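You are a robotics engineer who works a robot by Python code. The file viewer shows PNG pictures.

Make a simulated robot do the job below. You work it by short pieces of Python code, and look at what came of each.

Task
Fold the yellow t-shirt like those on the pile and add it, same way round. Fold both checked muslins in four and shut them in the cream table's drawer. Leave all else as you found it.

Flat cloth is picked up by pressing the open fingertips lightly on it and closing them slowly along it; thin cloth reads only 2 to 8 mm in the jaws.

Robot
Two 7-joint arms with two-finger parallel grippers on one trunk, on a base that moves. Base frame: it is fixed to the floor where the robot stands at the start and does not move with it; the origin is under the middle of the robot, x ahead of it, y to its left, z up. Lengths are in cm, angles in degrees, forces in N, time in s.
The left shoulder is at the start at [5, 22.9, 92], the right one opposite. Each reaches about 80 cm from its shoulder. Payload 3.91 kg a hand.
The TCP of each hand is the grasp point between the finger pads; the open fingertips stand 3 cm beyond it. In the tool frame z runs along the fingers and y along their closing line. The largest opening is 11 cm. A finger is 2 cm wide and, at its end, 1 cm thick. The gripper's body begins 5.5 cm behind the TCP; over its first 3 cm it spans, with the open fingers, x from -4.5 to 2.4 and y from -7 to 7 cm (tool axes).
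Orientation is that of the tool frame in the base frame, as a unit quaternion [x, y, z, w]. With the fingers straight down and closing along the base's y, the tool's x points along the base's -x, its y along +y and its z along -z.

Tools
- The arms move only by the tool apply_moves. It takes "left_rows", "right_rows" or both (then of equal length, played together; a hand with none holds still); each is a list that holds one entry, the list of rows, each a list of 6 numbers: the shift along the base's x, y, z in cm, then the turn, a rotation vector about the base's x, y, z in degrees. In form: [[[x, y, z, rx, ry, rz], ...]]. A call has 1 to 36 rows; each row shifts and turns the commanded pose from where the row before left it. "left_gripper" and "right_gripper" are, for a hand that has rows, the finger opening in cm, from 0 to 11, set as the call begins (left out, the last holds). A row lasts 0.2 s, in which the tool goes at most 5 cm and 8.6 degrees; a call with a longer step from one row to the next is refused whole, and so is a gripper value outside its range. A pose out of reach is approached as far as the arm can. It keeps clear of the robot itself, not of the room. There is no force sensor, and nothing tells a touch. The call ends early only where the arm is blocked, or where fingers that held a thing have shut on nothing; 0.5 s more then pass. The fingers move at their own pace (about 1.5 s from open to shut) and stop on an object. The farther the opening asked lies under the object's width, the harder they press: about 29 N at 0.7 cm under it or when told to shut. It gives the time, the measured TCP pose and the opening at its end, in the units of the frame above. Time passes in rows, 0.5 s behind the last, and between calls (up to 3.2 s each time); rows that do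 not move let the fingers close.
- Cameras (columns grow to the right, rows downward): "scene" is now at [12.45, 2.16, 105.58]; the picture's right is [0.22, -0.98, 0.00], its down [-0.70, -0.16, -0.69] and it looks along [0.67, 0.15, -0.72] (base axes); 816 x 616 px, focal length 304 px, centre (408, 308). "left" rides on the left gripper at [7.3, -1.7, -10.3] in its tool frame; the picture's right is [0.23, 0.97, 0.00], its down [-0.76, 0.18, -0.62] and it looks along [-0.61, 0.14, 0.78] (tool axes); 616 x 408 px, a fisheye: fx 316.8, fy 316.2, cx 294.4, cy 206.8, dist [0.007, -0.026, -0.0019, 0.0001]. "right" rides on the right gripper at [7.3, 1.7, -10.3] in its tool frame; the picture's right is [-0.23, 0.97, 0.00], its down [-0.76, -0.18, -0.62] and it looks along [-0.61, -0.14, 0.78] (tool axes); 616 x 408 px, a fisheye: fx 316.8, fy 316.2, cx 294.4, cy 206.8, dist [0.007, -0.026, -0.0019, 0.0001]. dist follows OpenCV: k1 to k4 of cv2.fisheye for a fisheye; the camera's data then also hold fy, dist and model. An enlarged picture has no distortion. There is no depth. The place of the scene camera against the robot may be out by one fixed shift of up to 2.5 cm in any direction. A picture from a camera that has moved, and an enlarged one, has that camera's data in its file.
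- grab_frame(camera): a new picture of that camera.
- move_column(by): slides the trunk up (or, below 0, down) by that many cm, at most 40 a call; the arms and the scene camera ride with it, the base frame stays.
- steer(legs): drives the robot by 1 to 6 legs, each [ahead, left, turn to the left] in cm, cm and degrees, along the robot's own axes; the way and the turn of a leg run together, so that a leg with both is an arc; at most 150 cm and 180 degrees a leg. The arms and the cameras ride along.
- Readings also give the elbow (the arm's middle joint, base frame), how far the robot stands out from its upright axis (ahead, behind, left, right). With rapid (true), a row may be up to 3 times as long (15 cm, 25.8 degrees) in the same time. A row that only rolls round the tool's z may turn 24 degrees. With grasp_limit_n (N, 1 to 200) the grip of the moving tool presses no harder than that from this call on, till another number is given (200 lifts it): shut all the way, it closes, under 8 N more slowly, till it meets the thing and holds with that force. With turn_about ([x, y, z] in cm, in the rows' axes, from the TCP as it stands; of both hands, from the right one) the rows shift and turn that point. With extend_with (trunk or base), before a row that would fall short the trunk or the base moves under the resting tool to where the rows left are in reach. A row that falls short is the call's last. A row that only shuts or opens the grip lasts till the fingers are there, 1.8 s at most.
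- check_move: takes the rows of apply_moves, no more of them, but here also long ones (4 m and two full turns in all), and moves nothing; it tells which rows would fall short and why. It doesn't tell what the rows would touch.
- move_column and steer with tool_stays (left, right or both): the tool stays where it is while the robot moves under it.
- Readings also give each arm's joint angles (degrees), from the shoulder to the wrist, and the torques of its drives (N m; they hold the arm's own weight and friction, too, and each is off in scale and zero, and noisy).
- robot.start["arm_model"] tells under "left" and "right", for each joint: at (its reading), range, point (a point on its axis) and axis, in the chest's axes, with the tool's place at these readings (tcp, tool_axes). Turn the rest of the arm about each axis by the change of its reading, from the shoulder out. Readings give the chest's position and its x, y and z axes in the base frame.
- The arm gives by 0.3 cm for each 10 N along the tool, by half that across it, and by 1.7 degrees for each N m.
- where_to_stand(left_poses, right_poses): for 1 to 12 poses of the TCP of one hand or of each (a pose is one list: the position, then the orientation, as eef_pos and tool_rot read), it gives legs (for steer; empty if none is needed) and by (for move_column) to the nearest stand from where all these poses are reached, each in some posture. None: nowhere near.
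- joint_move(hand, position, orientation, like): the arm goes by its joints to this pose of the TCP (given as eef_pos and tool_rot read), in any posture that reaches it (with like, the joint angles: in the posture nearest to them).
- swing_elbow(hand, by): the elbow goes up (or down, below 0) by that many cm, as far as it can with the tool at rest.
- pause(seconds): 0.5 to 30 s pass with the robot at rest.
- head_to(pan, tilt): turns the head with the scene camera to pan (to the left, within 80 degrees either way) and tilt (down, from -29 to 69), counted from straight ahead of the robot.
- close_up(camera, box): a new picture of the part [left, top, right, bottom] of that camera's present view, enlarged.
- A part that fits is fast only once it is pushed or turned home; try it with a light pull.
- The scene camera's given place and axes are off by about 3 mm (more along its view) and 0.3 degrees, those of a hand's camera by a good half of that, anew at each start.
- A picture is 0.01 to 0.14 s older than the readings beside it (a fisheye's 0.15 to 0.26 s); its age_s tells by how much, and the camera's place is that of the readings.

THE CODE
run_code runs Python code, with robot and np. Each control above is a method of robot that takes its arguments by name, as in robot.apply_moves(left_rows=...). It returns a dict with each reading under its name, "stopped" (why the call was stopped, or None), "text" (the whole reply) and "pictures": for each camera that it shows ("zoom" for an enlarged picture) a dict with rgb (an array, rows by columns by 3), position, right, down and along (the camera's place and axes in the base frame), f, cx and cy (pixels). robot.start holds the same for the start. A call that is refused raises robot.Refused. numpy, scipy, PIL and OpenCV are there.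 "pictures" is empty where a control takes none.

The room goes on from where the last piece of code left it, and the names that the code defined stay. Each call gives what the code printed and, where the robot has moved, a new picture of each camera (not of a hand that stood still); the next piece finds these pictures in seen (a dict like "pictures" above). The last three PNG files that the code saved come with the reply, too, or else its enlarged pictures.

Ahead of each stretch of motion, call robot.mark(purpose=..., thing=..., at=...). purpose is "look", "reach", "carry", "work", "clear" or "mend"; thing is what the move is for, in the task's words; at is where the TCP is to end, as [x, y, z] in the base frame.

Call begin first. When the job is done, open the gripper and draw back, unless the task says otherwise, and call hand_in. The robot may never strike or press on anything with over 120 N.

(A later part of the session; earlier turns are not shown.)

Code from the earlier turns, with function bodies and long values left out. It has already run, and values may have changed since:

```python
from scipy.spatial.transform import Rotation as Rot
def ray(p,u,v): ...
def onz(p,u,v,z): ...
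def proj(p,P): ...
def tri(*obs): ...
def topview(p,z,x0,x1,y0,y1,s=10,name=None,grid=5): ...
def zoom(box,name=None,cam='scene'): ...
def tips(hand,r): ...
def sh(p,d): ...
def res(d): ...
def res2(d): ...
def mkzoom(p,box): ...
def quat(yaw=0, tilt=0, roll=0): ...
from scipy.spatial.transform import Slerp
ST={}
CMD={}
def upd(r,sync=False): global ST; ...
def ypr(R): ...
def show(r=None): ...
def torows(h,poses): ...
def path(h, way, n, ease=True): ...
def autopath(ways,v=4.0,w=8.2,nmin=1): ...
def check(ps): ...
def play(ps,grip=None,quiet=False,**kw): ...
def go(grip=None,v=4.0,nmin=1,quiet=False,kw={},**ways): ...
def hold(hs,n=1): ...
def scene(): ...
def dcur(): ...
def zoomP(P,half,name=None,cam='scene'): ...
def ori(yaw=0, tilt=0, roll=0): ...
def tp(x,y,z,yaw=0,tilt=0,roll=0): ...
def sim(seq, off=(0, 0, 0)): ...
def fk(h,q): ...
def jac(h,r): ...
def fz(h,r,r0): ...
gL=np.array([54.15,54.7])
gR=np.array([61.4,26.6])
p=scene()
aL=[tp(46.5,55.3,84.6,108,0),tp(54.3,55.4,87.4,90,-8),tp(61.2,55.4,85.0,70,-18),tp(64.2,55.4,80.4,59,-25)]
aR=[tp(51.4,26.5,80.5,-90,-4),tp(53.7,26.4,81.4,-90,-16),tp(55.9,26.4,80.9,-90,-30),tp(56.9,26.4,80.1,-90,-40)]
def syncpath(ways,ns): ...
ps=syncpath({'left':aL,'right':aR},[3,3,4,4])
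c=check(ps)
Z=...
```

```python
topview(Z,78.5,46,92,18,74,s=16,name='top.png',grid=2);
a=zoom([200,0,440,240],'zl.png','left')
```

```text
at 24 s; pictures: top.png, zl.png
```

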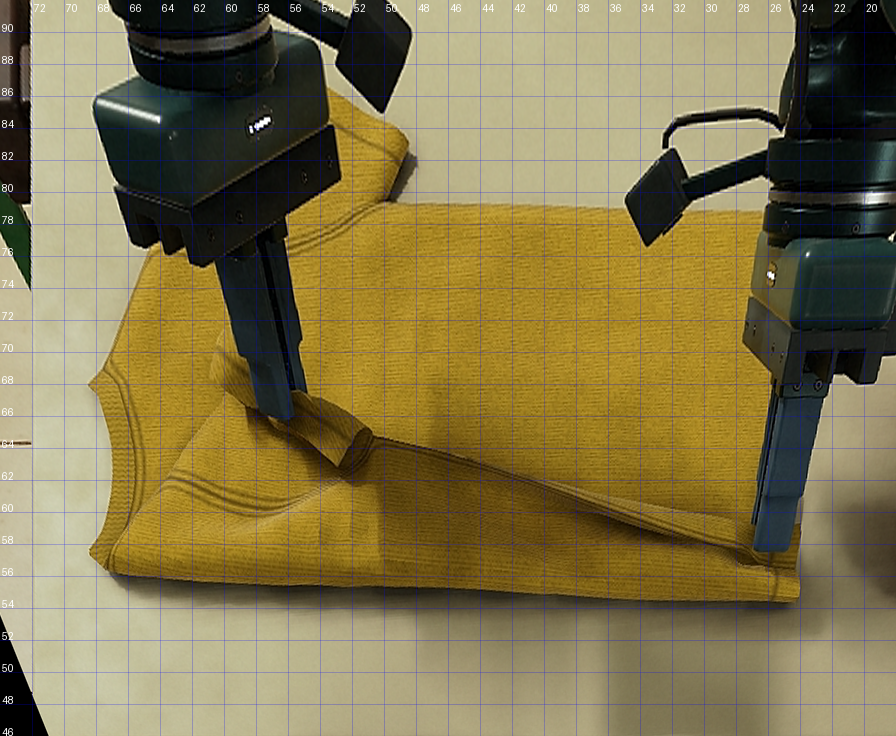

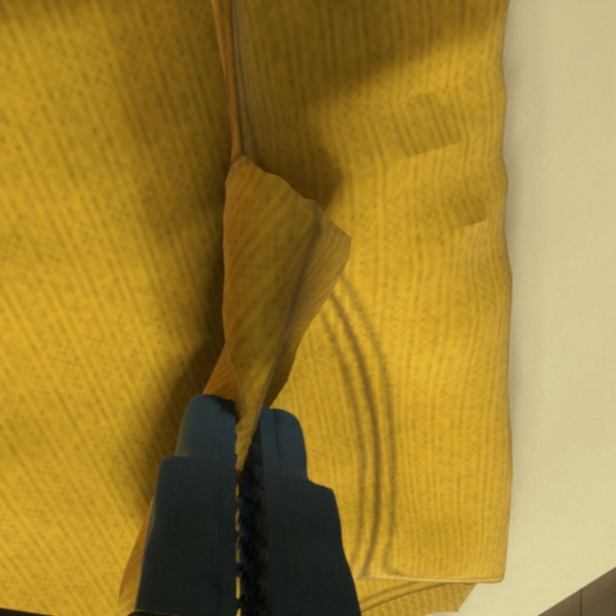

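```python
robot.mark(purpose="work", thing="yellow t-shirt", at=[62.5,55.6,83])
ps=syncpath({'left':[tp(61.6,55.7,81.8,60,-25),tp(61.0,55.8,80.4,60,-27)],'right':[tp(56.6,26.4,80.2,-90,-40),tp(56.5,26.4,80.0,-90,-42)]},[3,2])
r=play(ps)
Z=zoomP([60,43,79],120,'z.png')
topview(Z,78.5,46,92,18,74,s=16,name='top.png',grid=2);
```

```text
t 25.7 stopped None base [11.82, 40.89, 0.2] chest [11.77, 40.82, 116.13] out [65.0, 30.0, 36.0, 34.0]
left [62.38 55.78 83.03] err [ 0.02 -0.02 -0.04] rot err [0.01 0.11 0.14] gap 0.37 elbow [46.69, 69.79, 110.69] 
   q [81.0, 14.4, -108.7, 48.5, -67.9, 91.5, -88.6] tq [17.09, -0.13, 4.18, -0.46, 0.05, 0.31, 0.08]
right [58.49 26.4  82.25] err [-0.02  0.    0.02] rot err [-0.16  0.2  -0.2 ] gap 0.41 elbow [46.59, 13.79, 107.98] 
   q [75.8, 11.5, -106.6, 41.4, -63.8, 103.6, -60.4] tq [15.4, -0.15, 2.74, 0.31, 0.2, 0.43, 0.07]
at 26 s; pictures: scene, right, left, z.png, top.png
```

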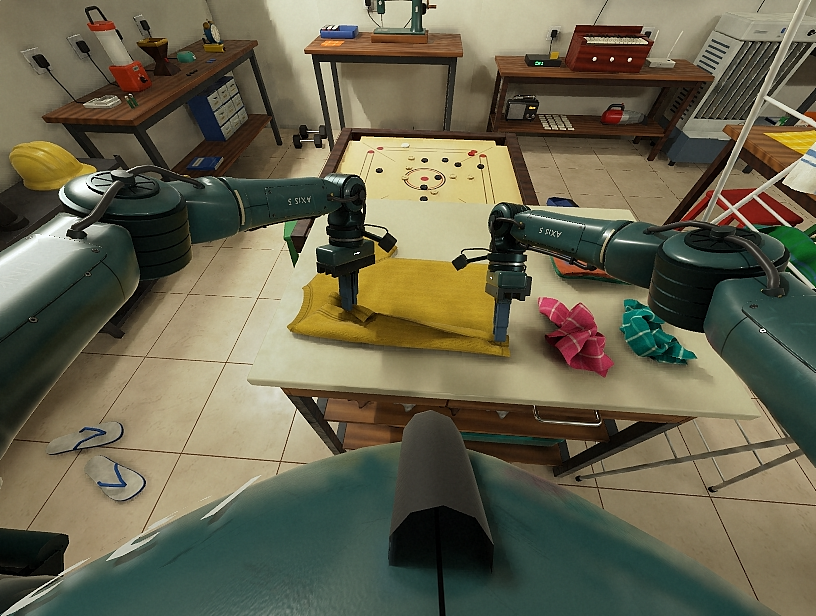

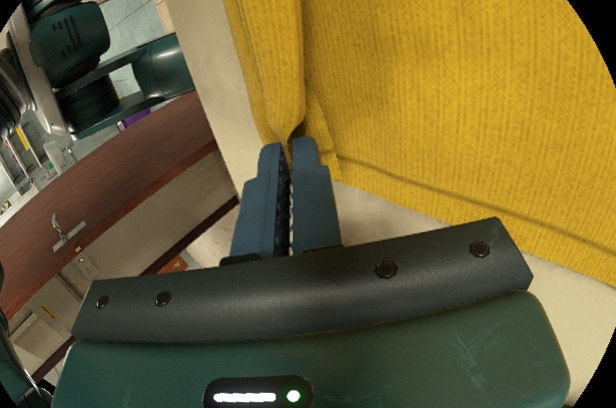

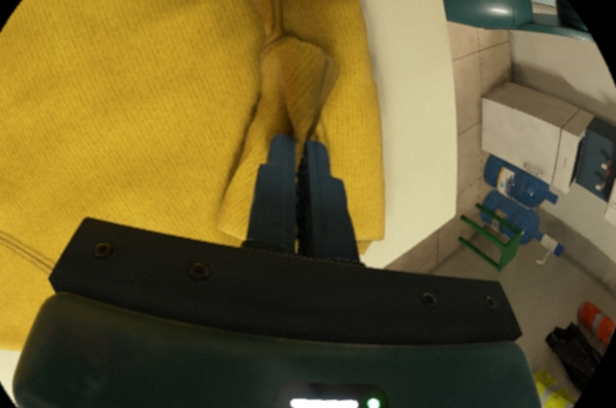

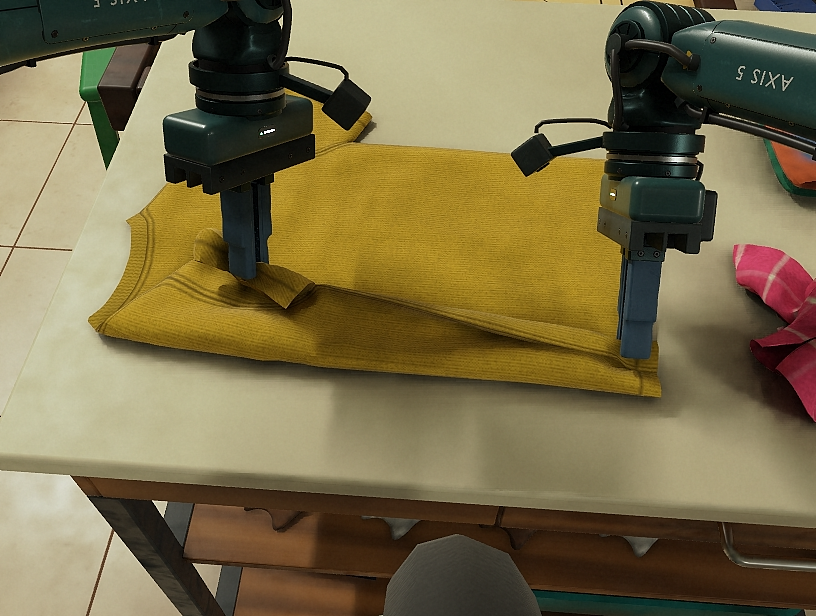

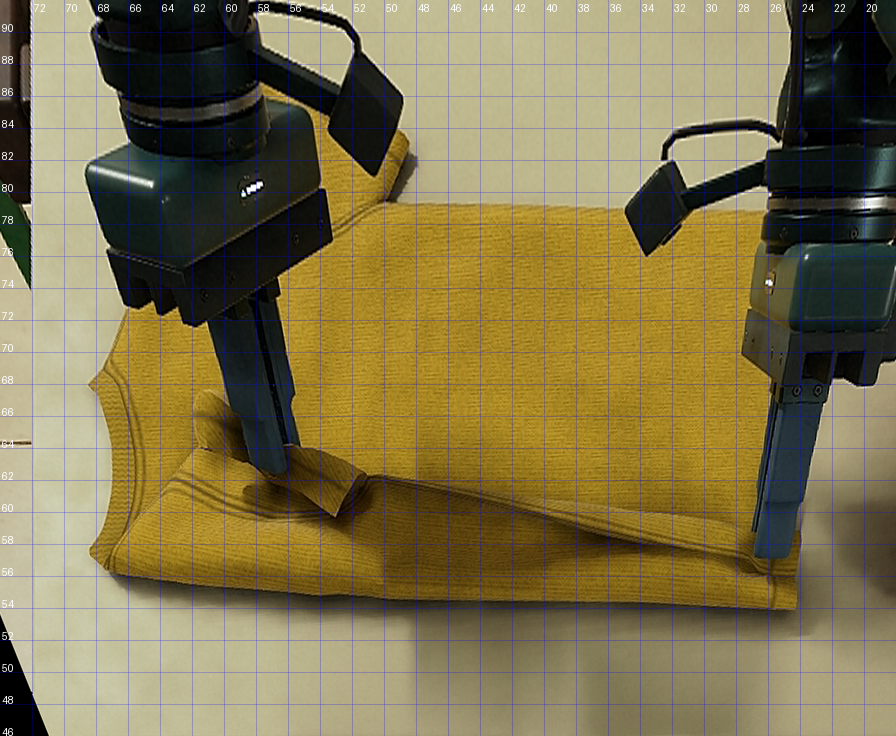

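```python
robot.mark(purpose="work", thing="yellow t-shirt", at=[64.2,55.5,83])
ps=syncpath({'left':[tp(62.8,55.5,80.3,60,-28)],'right':[tp(56.7,26.4,80.0,-90,-42)]},[2])
r=play(ps,quiet=True)
robot.mark(purpose="clear", thing="yellow t-shirt", at=[67,54,88])
ps=syncpath({'left':[tp(62.9,55.4,80.4,60,-28),tp(64.6,54.6,81.4,60,-24),tp(66,54,86,62,-8)],'right':[tp(56.8,26.4,80.15,-90,-42),tp(58.8,26.4,80.8,-90,-38),tp(62,26.4,85,-90,-15)]},[4,3,4])
r=play(ps,grip={'left':3.5,'right':3.0})
Z=zoomP([60,43,79],120,'z.png')
topview(Z,78.5,46,92,18,74,s=16,name='top.png',grid=2);
```

```text
t 30.0 stopped None base [11.82, 40.89, 0.2] chest [11.8, 40.82, 116.09] out [63.0, 30.0, 38.0, 41.0]
left [66.44 53.95 88.97] err [ 0.02 -0.05 -0.  ] rot err [-0.08 -0.29  0.03] gap 3.47 elbow [46.59, 72.1, 116.39] 
   q [91.9, 18.8, -110.8, 64.0, -73.7, 78.4, -76.4] tq [16.84, -0.33, 5.76, -0.96, 0.15, 0.15, -0.01]
right [62.82 26.43 87.91] err [0.04 0.03 0.01] rot err [ 0.22 -0.13 -0.19] gap 3.03 elbow [45.99, 7.3, 114.89] 
   q [88.8, 23.9, -107.2, 69.6, -74.0, 83.5, -46.7] tq [14.7, 0.01, 4.58, 0.78, 0.16, 0.05, -0.01]
at 30 s; pictures: scene, right, left, z.png, top.png
```

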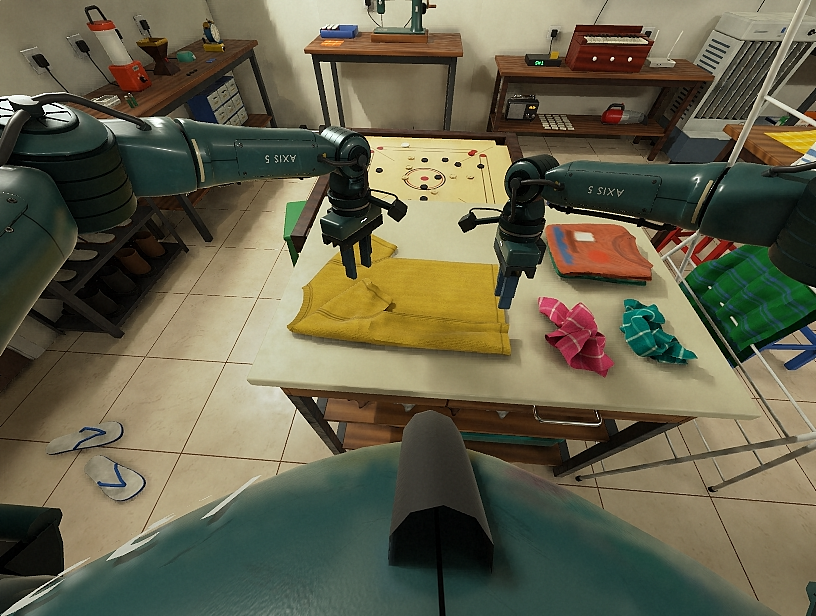

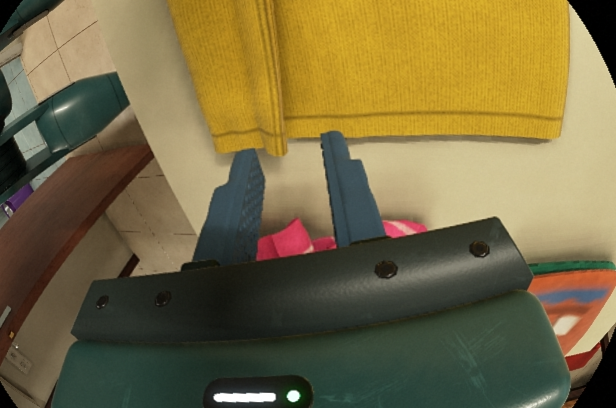

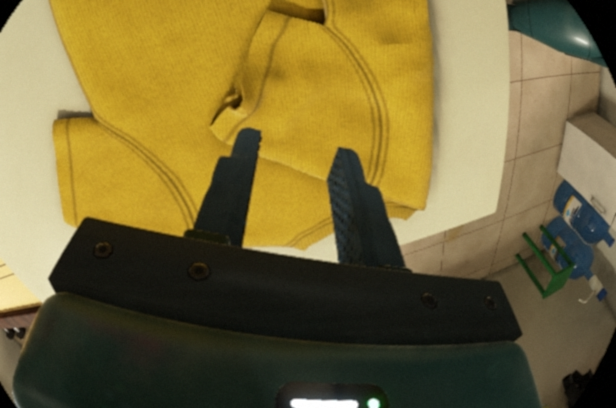

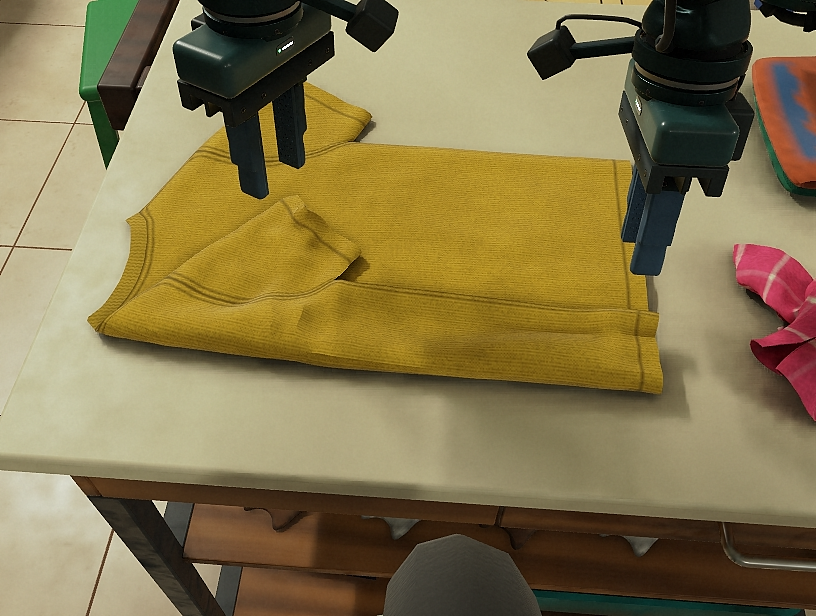

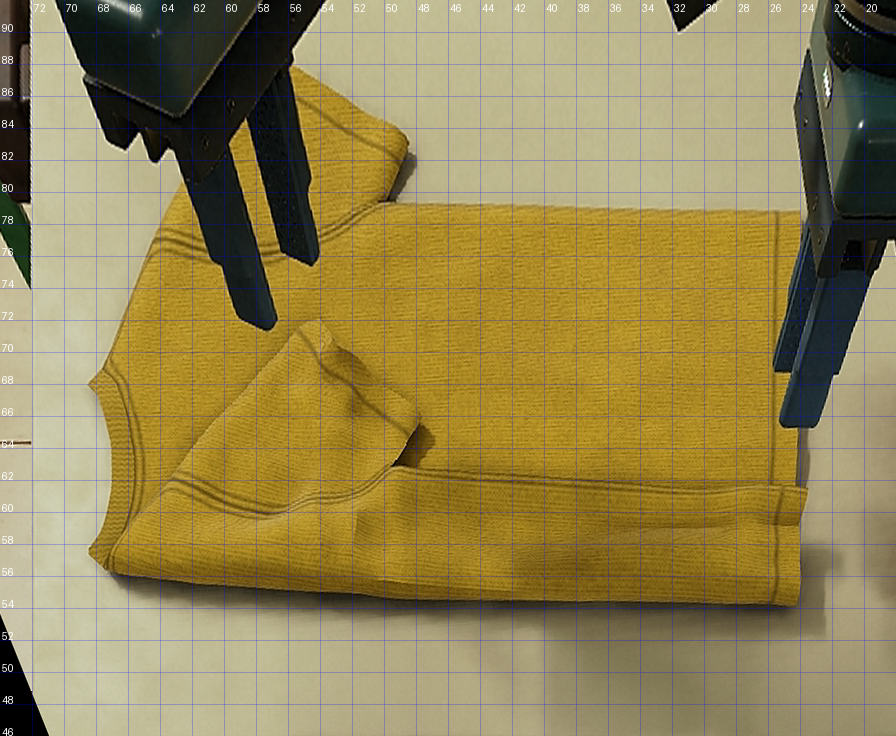

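```python
robot.mark(purpose="reach", thing="yellow t-shirt", at=[77,54,89])
r=upd(robot.steer(legs=[[11,0,0]]),True);show()
Z=zoomP([72,43,79],120,'z.png')
topview(Z,78.3,46,94,18,74,s=16,name='top.png',grid=2);
print(sim([{'left':tp(84.1,54.4,80,59.3),'right':tp(76.5,26.2,80,-90)},{'left':tp(84.1,54.4,77.6,59.3),'right':tp(76.5,26.2,78,-90)},{'left':tp(72,54.4,87,90,8),'right':tp(72,26.2,81.4,-90,16)},{'left':tp(63,54.4,80.5,120,25),'right':tp(69,26.2,80,-90,42)}]))
```

```text
t 34.6 stopped stopped in leg 1: the robot was blocked (the scanner: something stands in the base's way); the commanded pose is now the measured one base [20.44, 40.39, 0.3] chest [20.46, 40.87, 116.09] out [63.0, 30.0, 38.0, 41.0]
left [75.1  53.97 88.96] err [0. 0. 0.] rot err [0. 0. 0.] gap 3.47 elbow [55.28, 72.11, 116.32] 
   q [91.8, 18.8, -110.8, 63.9, -73.7, 78.4, -76.5] tq [16.9, 0.03, 5.63, -1.16, 0.07, 0.07, 0.03]
right [71.48 26.47 87.91] err [0. 0. 0.] rot err [0. 0. 0.] gap 3.03 elbow [54.71, 7.31, 114.8] 
   q [88.7, 23.9, -107.1, 69.5, -74.0, 83.6, -46.8] tq [15.16, -0.01, 4.17, 0.88, 0.11, -0.1, 0.1]
left hand would fall short: row 2 (row 2: the arm is stretched; short by 2.0 cm and 0.0 degrees; another posture of the arm reaches the last pose; with extend_with the robot looks for a place from which the rows are in reach)
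at 35 s; pictures: scene, right, left, z.png, top.png
```

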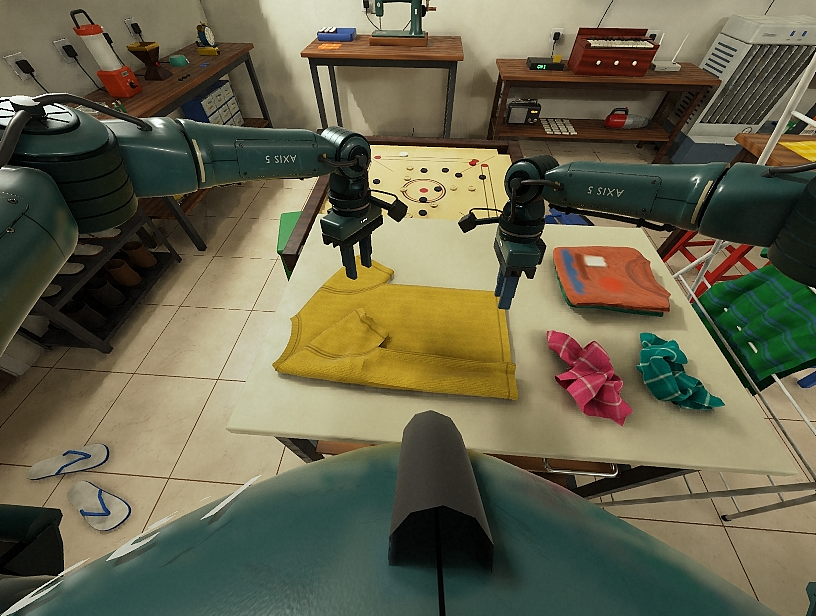

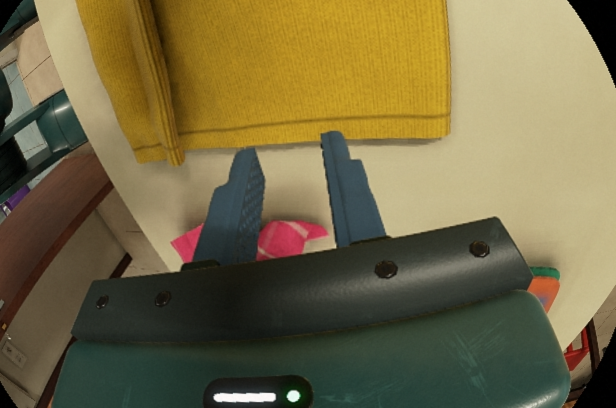

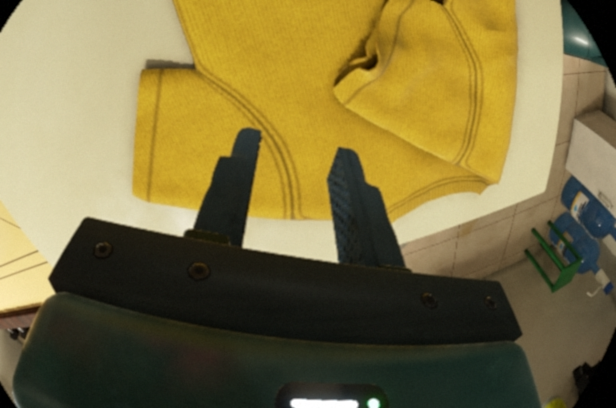

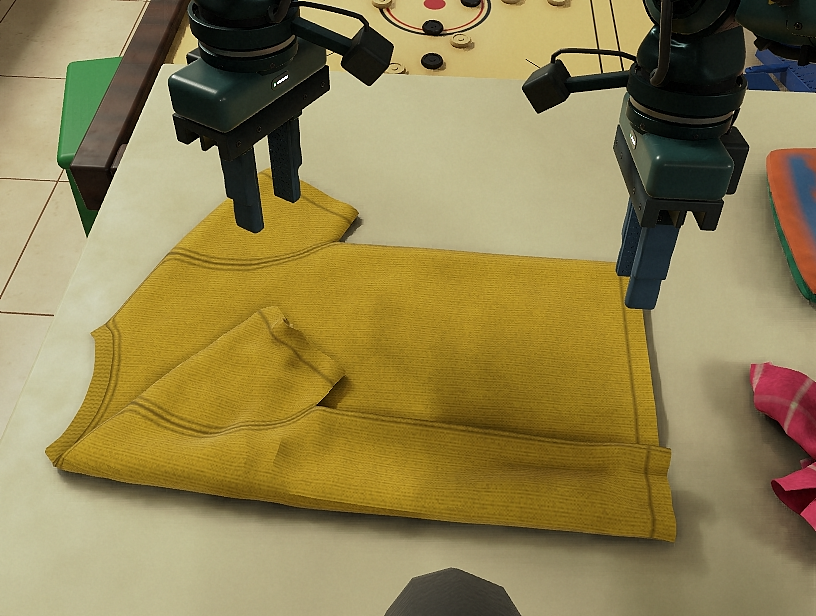

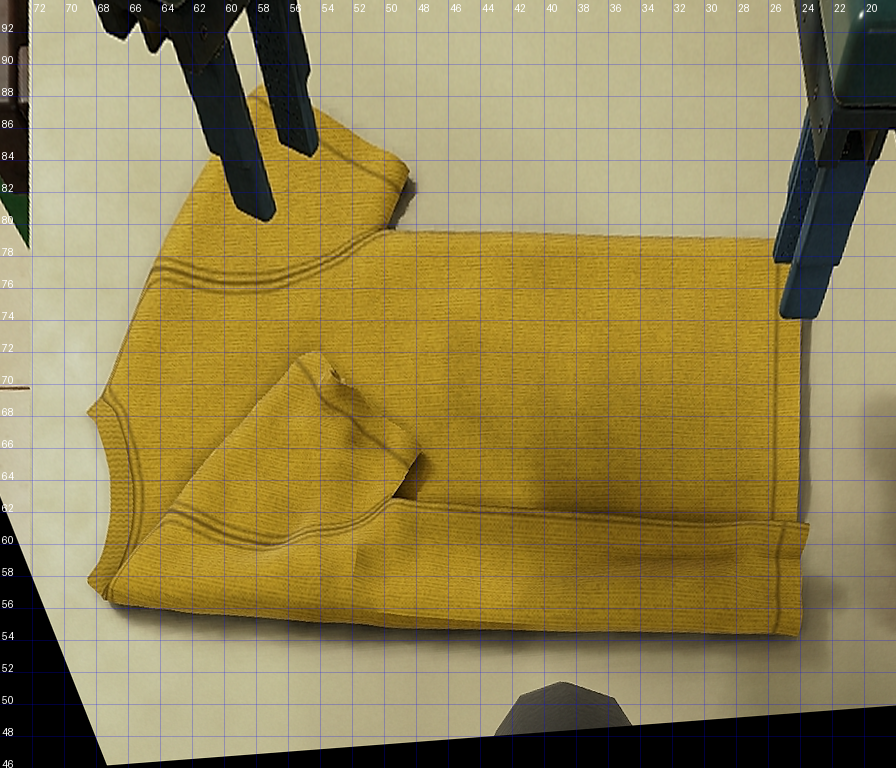

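```python
print(onz(Z,271,169,78.3),onz(Z,358,211,78.3),onz(seen['left'],140,70,78.1),onz(seen['left'],134,197,78.1),onz(seen['right'],450,137,78.5))
seqF=[{'left':tp(84.0,54.4,80,59.3),'right':tp(76.6,26.2,80,-90)},{'left':tp(84.0,54.4,77.6,59.3),'right':tp(76.6,26.2,78,-90)},{'left':tp(72,54.4,87,90,8),'right':tp(72,26.2,81.4,-90,16)},{'left':tp(63,54.4,80.5,120,25),'right':tp(69,26.2,80,-90,42)}]
for dz in (-6,-10):
    print(dz,sim([{h:(CMD[h][0]+[0,0,0],CMD[h][1]) for h in CMD}]+seqF,(0,0,dz)))
```

```text
[88.53 57.38 78.3 ] [83.53 48.46 78.3 ] [82.84 48.   78.1 ] [88.28 57.1  78.1 ] [79.09 23.56 78.5 ]
-6 every row is in reach
-10 every row is in reach
at 35 s; pictures: scene
```

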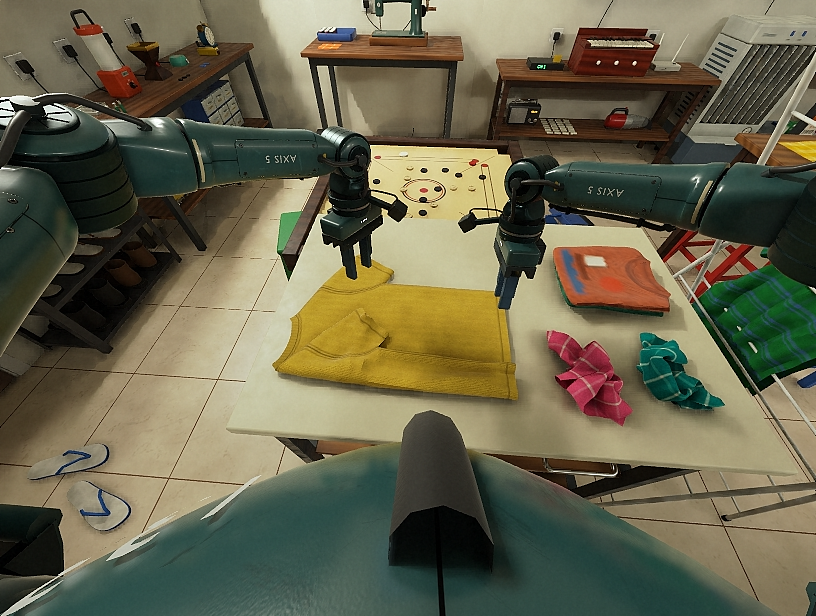

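```python
robot.mark(purpose="reach", thing="yellow t-shirt", at=[83.6,53.8,80.8])
r=upd(robot.move_column(by=-9,tool_stays='both'),True)
gL=np.array([83.6,53.8]);gR=np.array([76.9,25.9])
r=go(left=[tp(82.8,53.8,81,59.3),tp(*gL,78.05,59.3)],right=[tp(76.4,26,81,-90),tp(*gR,78.4,-90)],grip={'left':4.0,'right':4.0},v=2.5)
def press(hs,want=0.18,step=0.3,maxn=5):
    # lower till each hand stands 'want' above its command
    for i in range(maxn):
        e={h:ST[h+'_eef_pos'][2]-CMD[h][0][2] for h in hs}
        print('press',{h:(round(CMD[h][0][2],2),round(e[h],2)) for h in hs})
        todo={h:[(CMD[h][0]-[0,0,step],CMD[h][1])] for h in hs if e[h]<0.11}
        if not todo: break
        play(todo,quiet=True)
press(['left','right'])
```

```text
t 38.5 stopped None base [20.44, 40.39, 0.3] chest [20.46, 40.87, 107.24] out [70.0, 30.0, 31.0, 41.0]
left [83.57 53.77 80.98] err [-0.03 -0.03 -0.07] rot err [ 0.1   0.06 -0.07] gap 3.98 elbow [56.29, 65.09, 105.6] 
   q [88.1, 5.6, -108.6, 33.6, -75.3, 78.3, -94.3] tq [19.15, 0.69, 3.34, -0.89, -0.08, -0.12, 0.1]
right [76.87 25.84 81.41] err [-0.03 -0.06  0.01] rot err [-0.    0.16 -0.16] gap 4.01 elbow [54.62, 7.0, 107.61] 
   q [91.8, 24.5, -106.8, 69.4, -82.4, 75.8, -45.8] tq [14.71, 0.22, 4.3, 1.02, -0.1, -0.29, 0.1]
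press {'left': (np.float64(81.05), np.float64(-0.07)), 'right': (np.float64(81.4), np.float64(0.01))}
press {'left': (np.float64(80.75), np.float64(-0.05)), 'right': (np.float64(81.1), np.float64(0.28))}
press {'left': (np.float64(80.45), np.float64(0.22)), 'right': (np.float64(81.1), np.float64(0.28))}
at 40 s; pictures: scene, right, left
```

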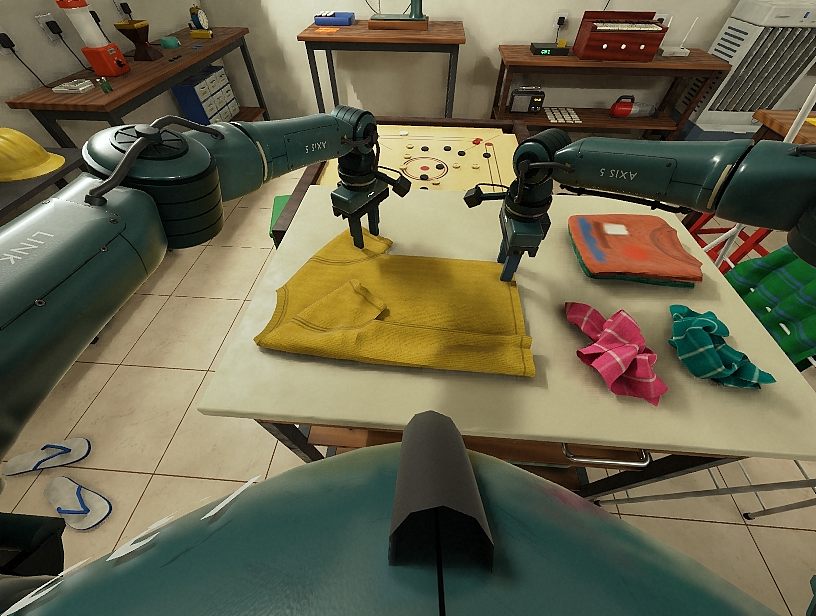

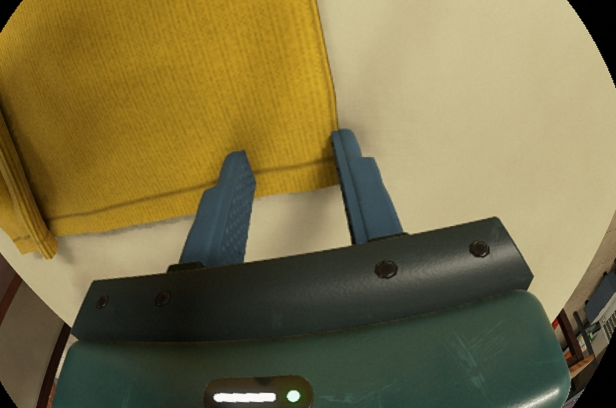

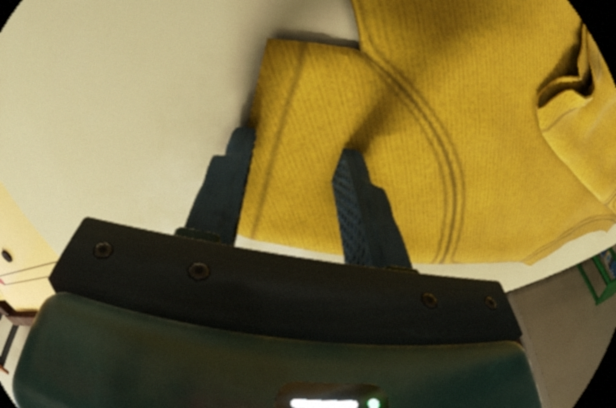

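```python
robot.mark(purpose="work", thing="yellow t-shirt", at=[83.6,53.8,80.6])
r=play(hold(['left','right'],6),grip={'left':0,'right':0},grasp_limit_n=7)
Z=zoomP([70,43,79],140,'z.png')
topview(Z,78.3,46,94,18,74,s=16,name='top.png',grid=2);
```

```text
t 44.0 stopped None base [20.44, 40.39, 0.3] chest [20.37, 40.87, 107.24] out [69.0, 30.0, 31.0, 41.0]
left [83.55 53.75 80.68] err [-0.05 -0.05  0.23] rot err [-0.24 -0.27  0.03] gap 0.68 elbow [56.3, 65.3, 105.4] 
   q [87.8, 5.9, -108.4, 34.0, -75.4, 77.5, -94.0] tq [14.52, 0.45, 2.19, -0.9, -0.15, -0.01, 0.06]
right [76.84 25.88 81.4 ] err [-0.06 -0.02  0.3 ] rot err [ 0.16 -0.16 -0.16] gap 0.61 elbow [54.6, 7.0, 107.49] 
   q [91.7, 24.6, -106.7, 69.6, -82.6, 75.5, -45.8] tq [13.22, 0.94, 3.2, 0.74, -0.21, -0.18, 0.08]
at 44 s; pictures: scene, right, left, z.png, top.png
```

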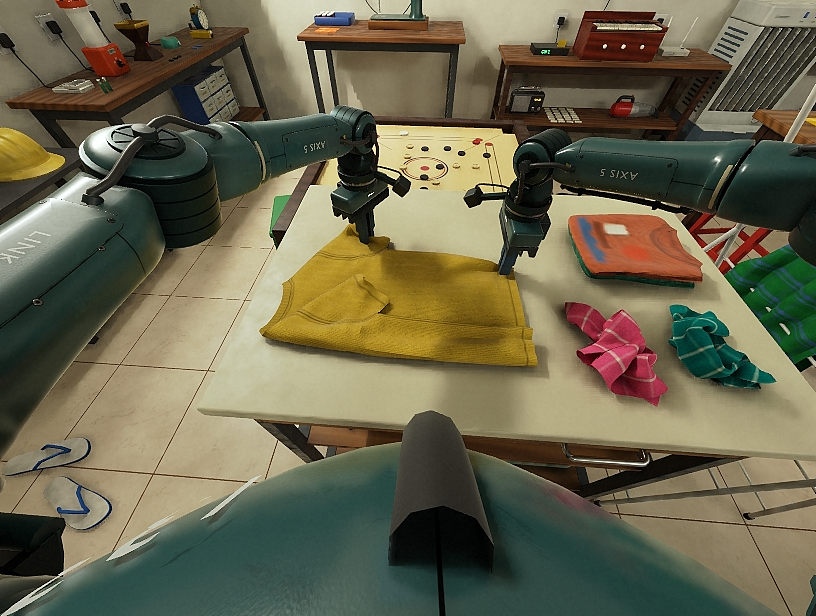

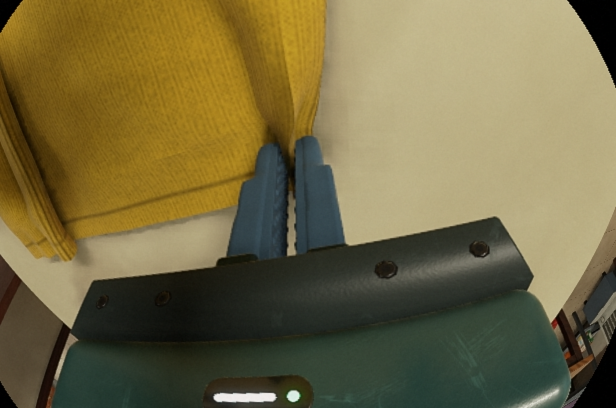

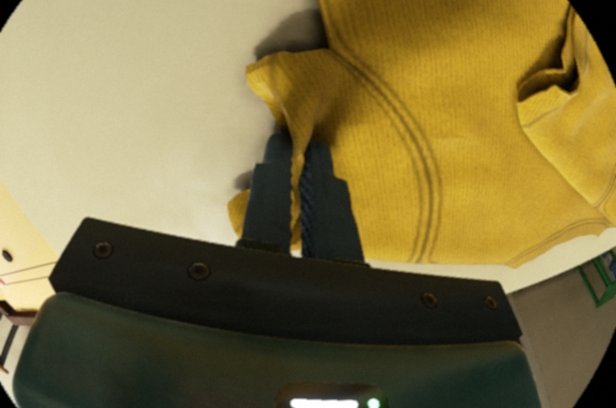

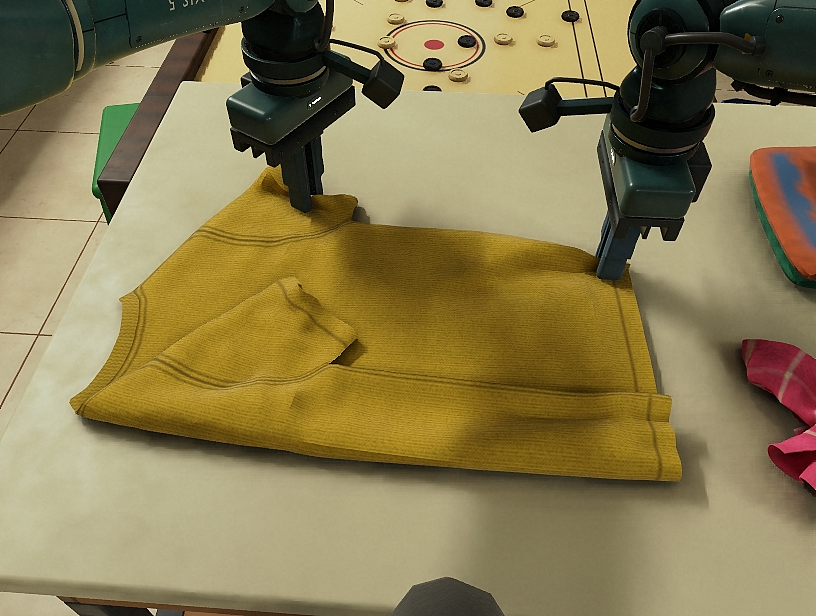

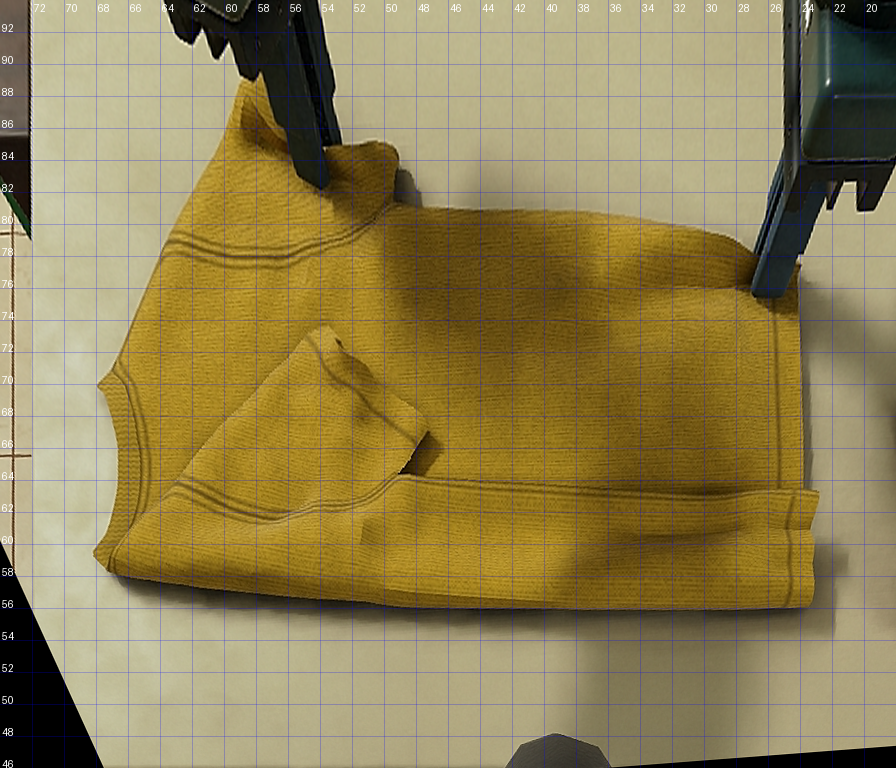

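```python
robot.mark(purpose="work", thing="yellow t-shirt", at=[65,54,83.6])
aL=[tp(81.4,53.8,82.6,68,0),tp(75,54.0,85.6,88,8),tp(69,54.2,84.2,108,18),tp(66.3,54.3,80.9,119,28)]
aR=[tp(76.4,25.9,79.8,-90,5),tp(74.9,25.9,80.7,-90,17),tp(73.3,25.9,80.6,-90,30),tp(72.3,25.9,80.05,-90,42)]
ps=syncpath({'left':aL,'right':aR},[3,3,4,4])
c=check(ps);print(c)
if 'every row' in c:
    r=play(ps,grasp_limit_n=20)
    Z=zoomP([66,43,79],150,'z.png')
    topview(Z,78.5,46,94,18,74,s=16,name='top.png',grid=2);
```

```text
every row is in reach
t 47.3 stopped None base [20.45, 40.39, 0.3] chest [20.48, 40.86, 106.99] out [52.0, 30.0, 47.0, 49.0]
left [64.89 54.26 83.37] err [-0.   -0.04 -0.18] rot err [0.04 0.3  0.11] gap 0.37 elbow [50.6, 80.81, 113.3] 
   q [106.2, 36.0, -122.2, 122.5, -121.4, 64.0, 35.5] tq [11.97, -0.89, 5.67, -0.25, -0.56, 0.16, 0.08]
right [70.33 25.85 82.22] err [ 0.04 -0.05 -0.06] rot err [ 0.18  0.23 -0.02] gap 0.41 elbow [50.3, -0.69, 108.5] 
   q [95.5, 40.7, -117.7, 118.4, -144.0, 65.3, 8.2] tq [12.41, -0.2, 5.0, 1.61, -0.69, -0.22, 0.02]
at 49 s; pictures: scene, right, left, z.png, top.png
```

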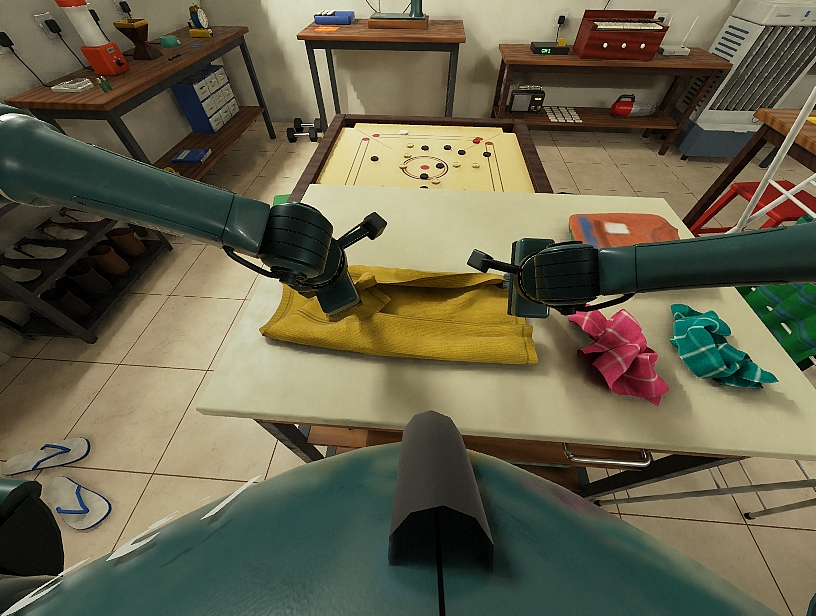

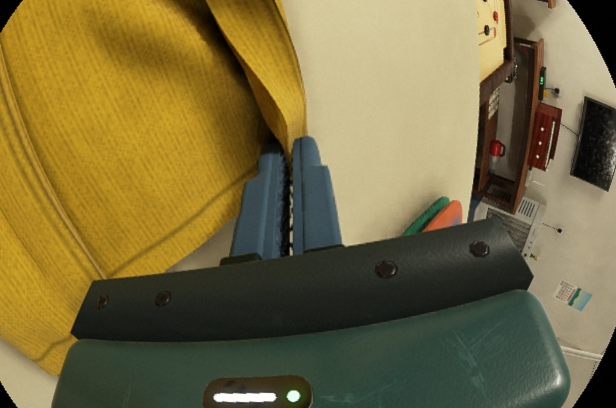

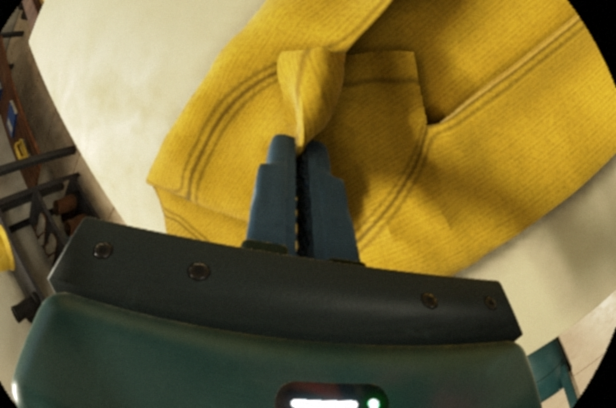

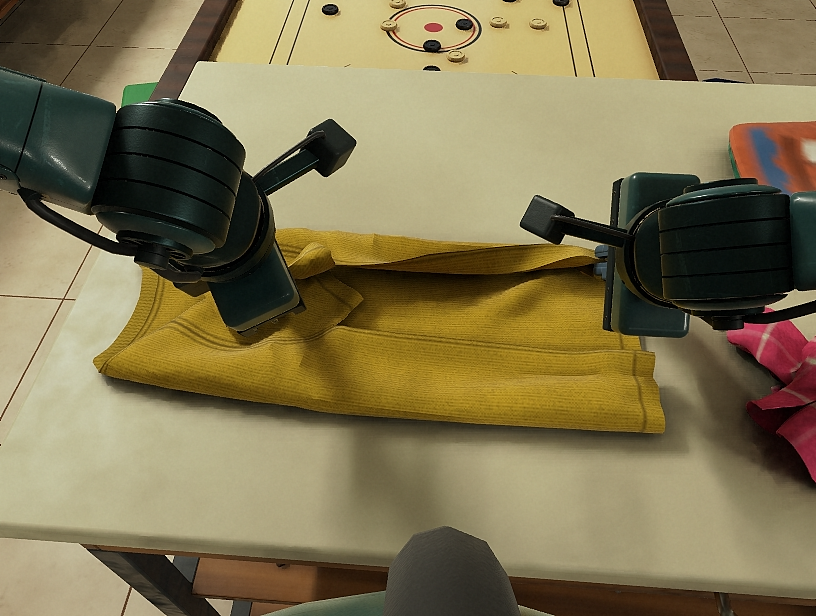

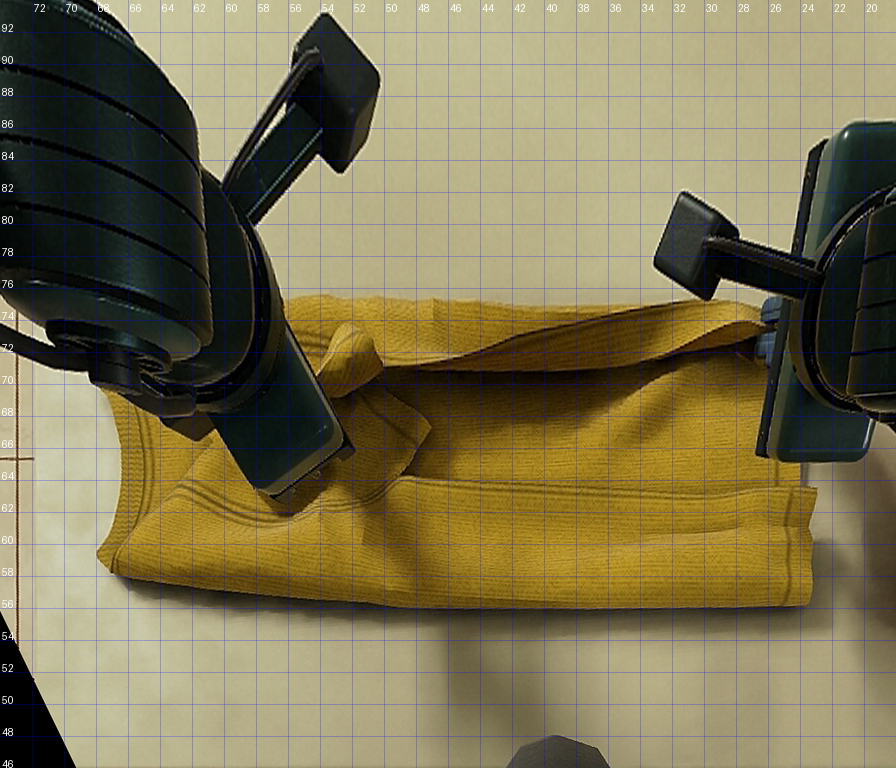

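```python
robot.mark(purpose="work", thing="yellow t-shirt", at=[63.7,54.3,83.3])
ps=syncpath({'left':[tp(65.2,54.3,80.7,119,30)],'right':[tp(71.3,25.9,80.1,-90,45)]},[2])
r=play(ps,quiet=True)
robot.mark(purpose="clear", thing="yellow t-shirt", at=[61,54,89])
ps=syncpath({'left':[tp(65.1,54.3,80.9,119,30),tp(63.2,53.4,81.6,119,26),tp(61.5,54,86.5,115,8)],'right':[tp(71.1,25.9,80.25,-90,45),tp(68.5,25.9,80.9,-90,42),tp(65.5,26,85.5,-90,15)]},[4,3,4])
r=play(ps,grip={'left':3.5,'right':3.0})
Z=zoomP([66,43,79],150,'z.png')
topview(Z,78.8,46,94,18,74,s=16,name='top.png',grid=2);
```

```text
t 54.0 stopped None base [20.44, 40.39, 0.3] chest [20.47, 40.87, 107.14] out [48.0, 30.0, 47.0, 49.0]
left [61.05 53.97 89.43] err [-0.03 -0.03 -0.04] rot err [-0.08  0.17 -0.12] gap 3.47 elbow [49.19, 81.41, 116.5] 
   q [113.3, 37.6, -114.3, 118.7, -86.0, 71.2, 12.5] tq [12.21, -0.99, 6.05, -1.38, -0.26, -0.03, 0.12]
right [64.73 25.97 88.41] err [ 0.01 -0.03  0.01] rot err [0.16 0.05 0.02] gap 3.03 elbow [49.09, -1.4, 113.29] 
   q [106.4, 42.3, -109.8, 117.3, -97.9, 72.8, -13.7] tq [11.08, -0.33, 5.08, 0.71, -0.51, -0.41, 0.08]
at 54 s; pictures: scene, right, left, z.png, top.png
```

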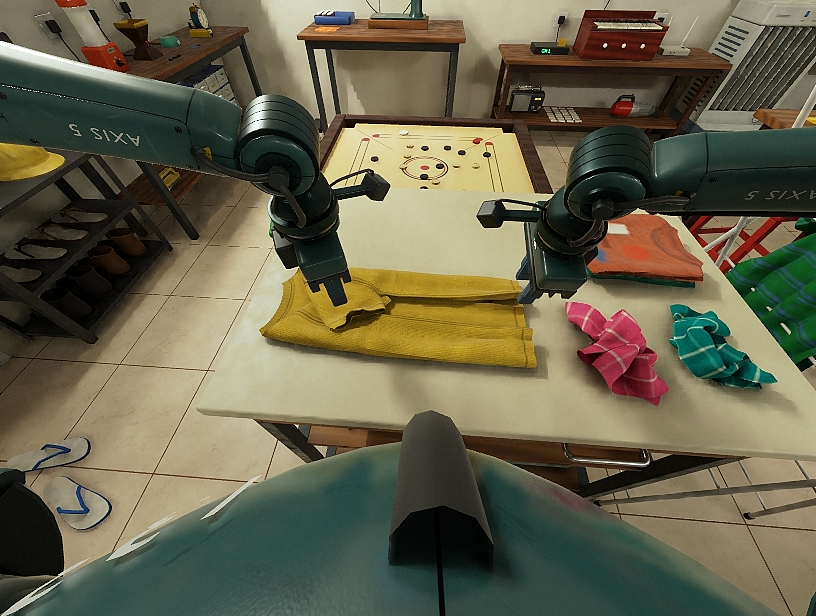

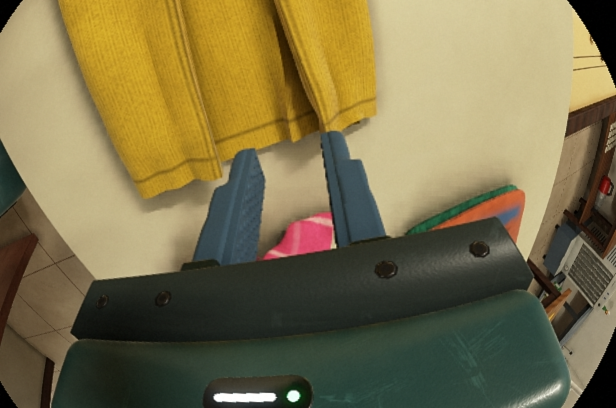

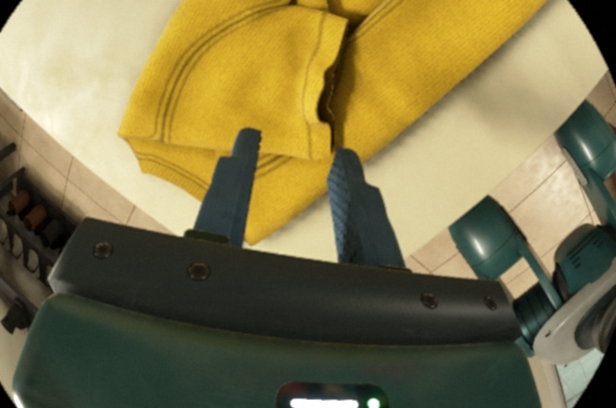

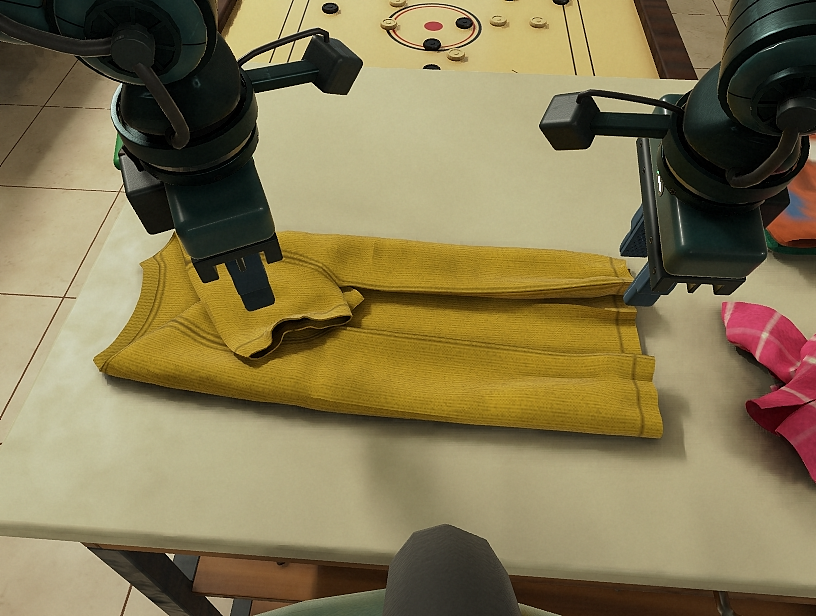

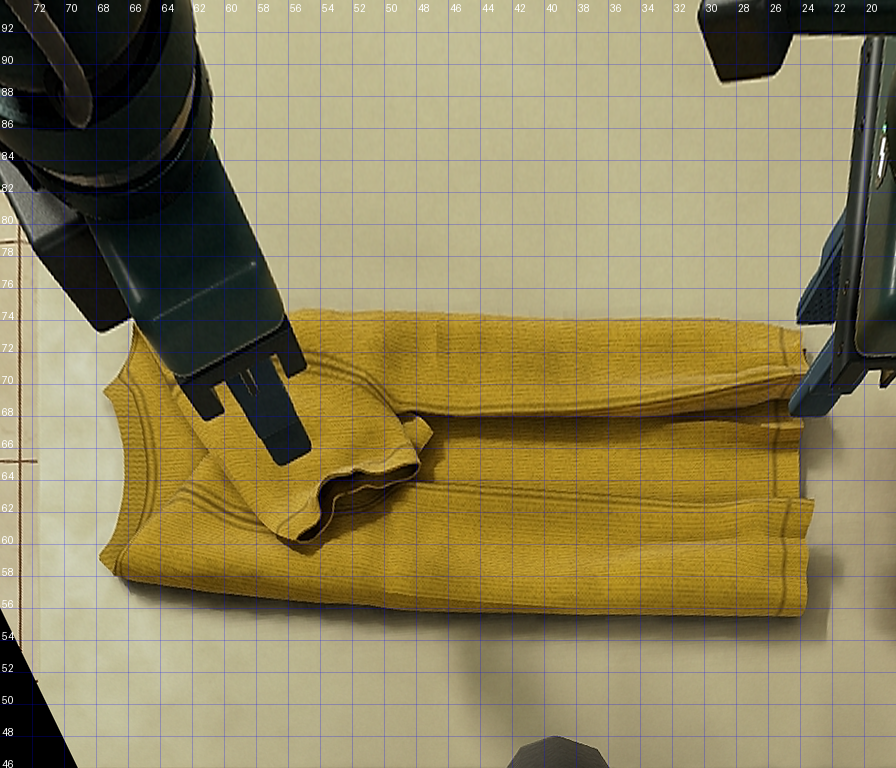

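```python
a=zoom([200,10,420,200],'zr.png','right')
b=zoomP([68,28,79],45,'z.png')
ZL4=zoom([90,0,400,270],'zl.png','left')
```

```text
at 54 s; pictures: zr.png, z.png, zl.png
```

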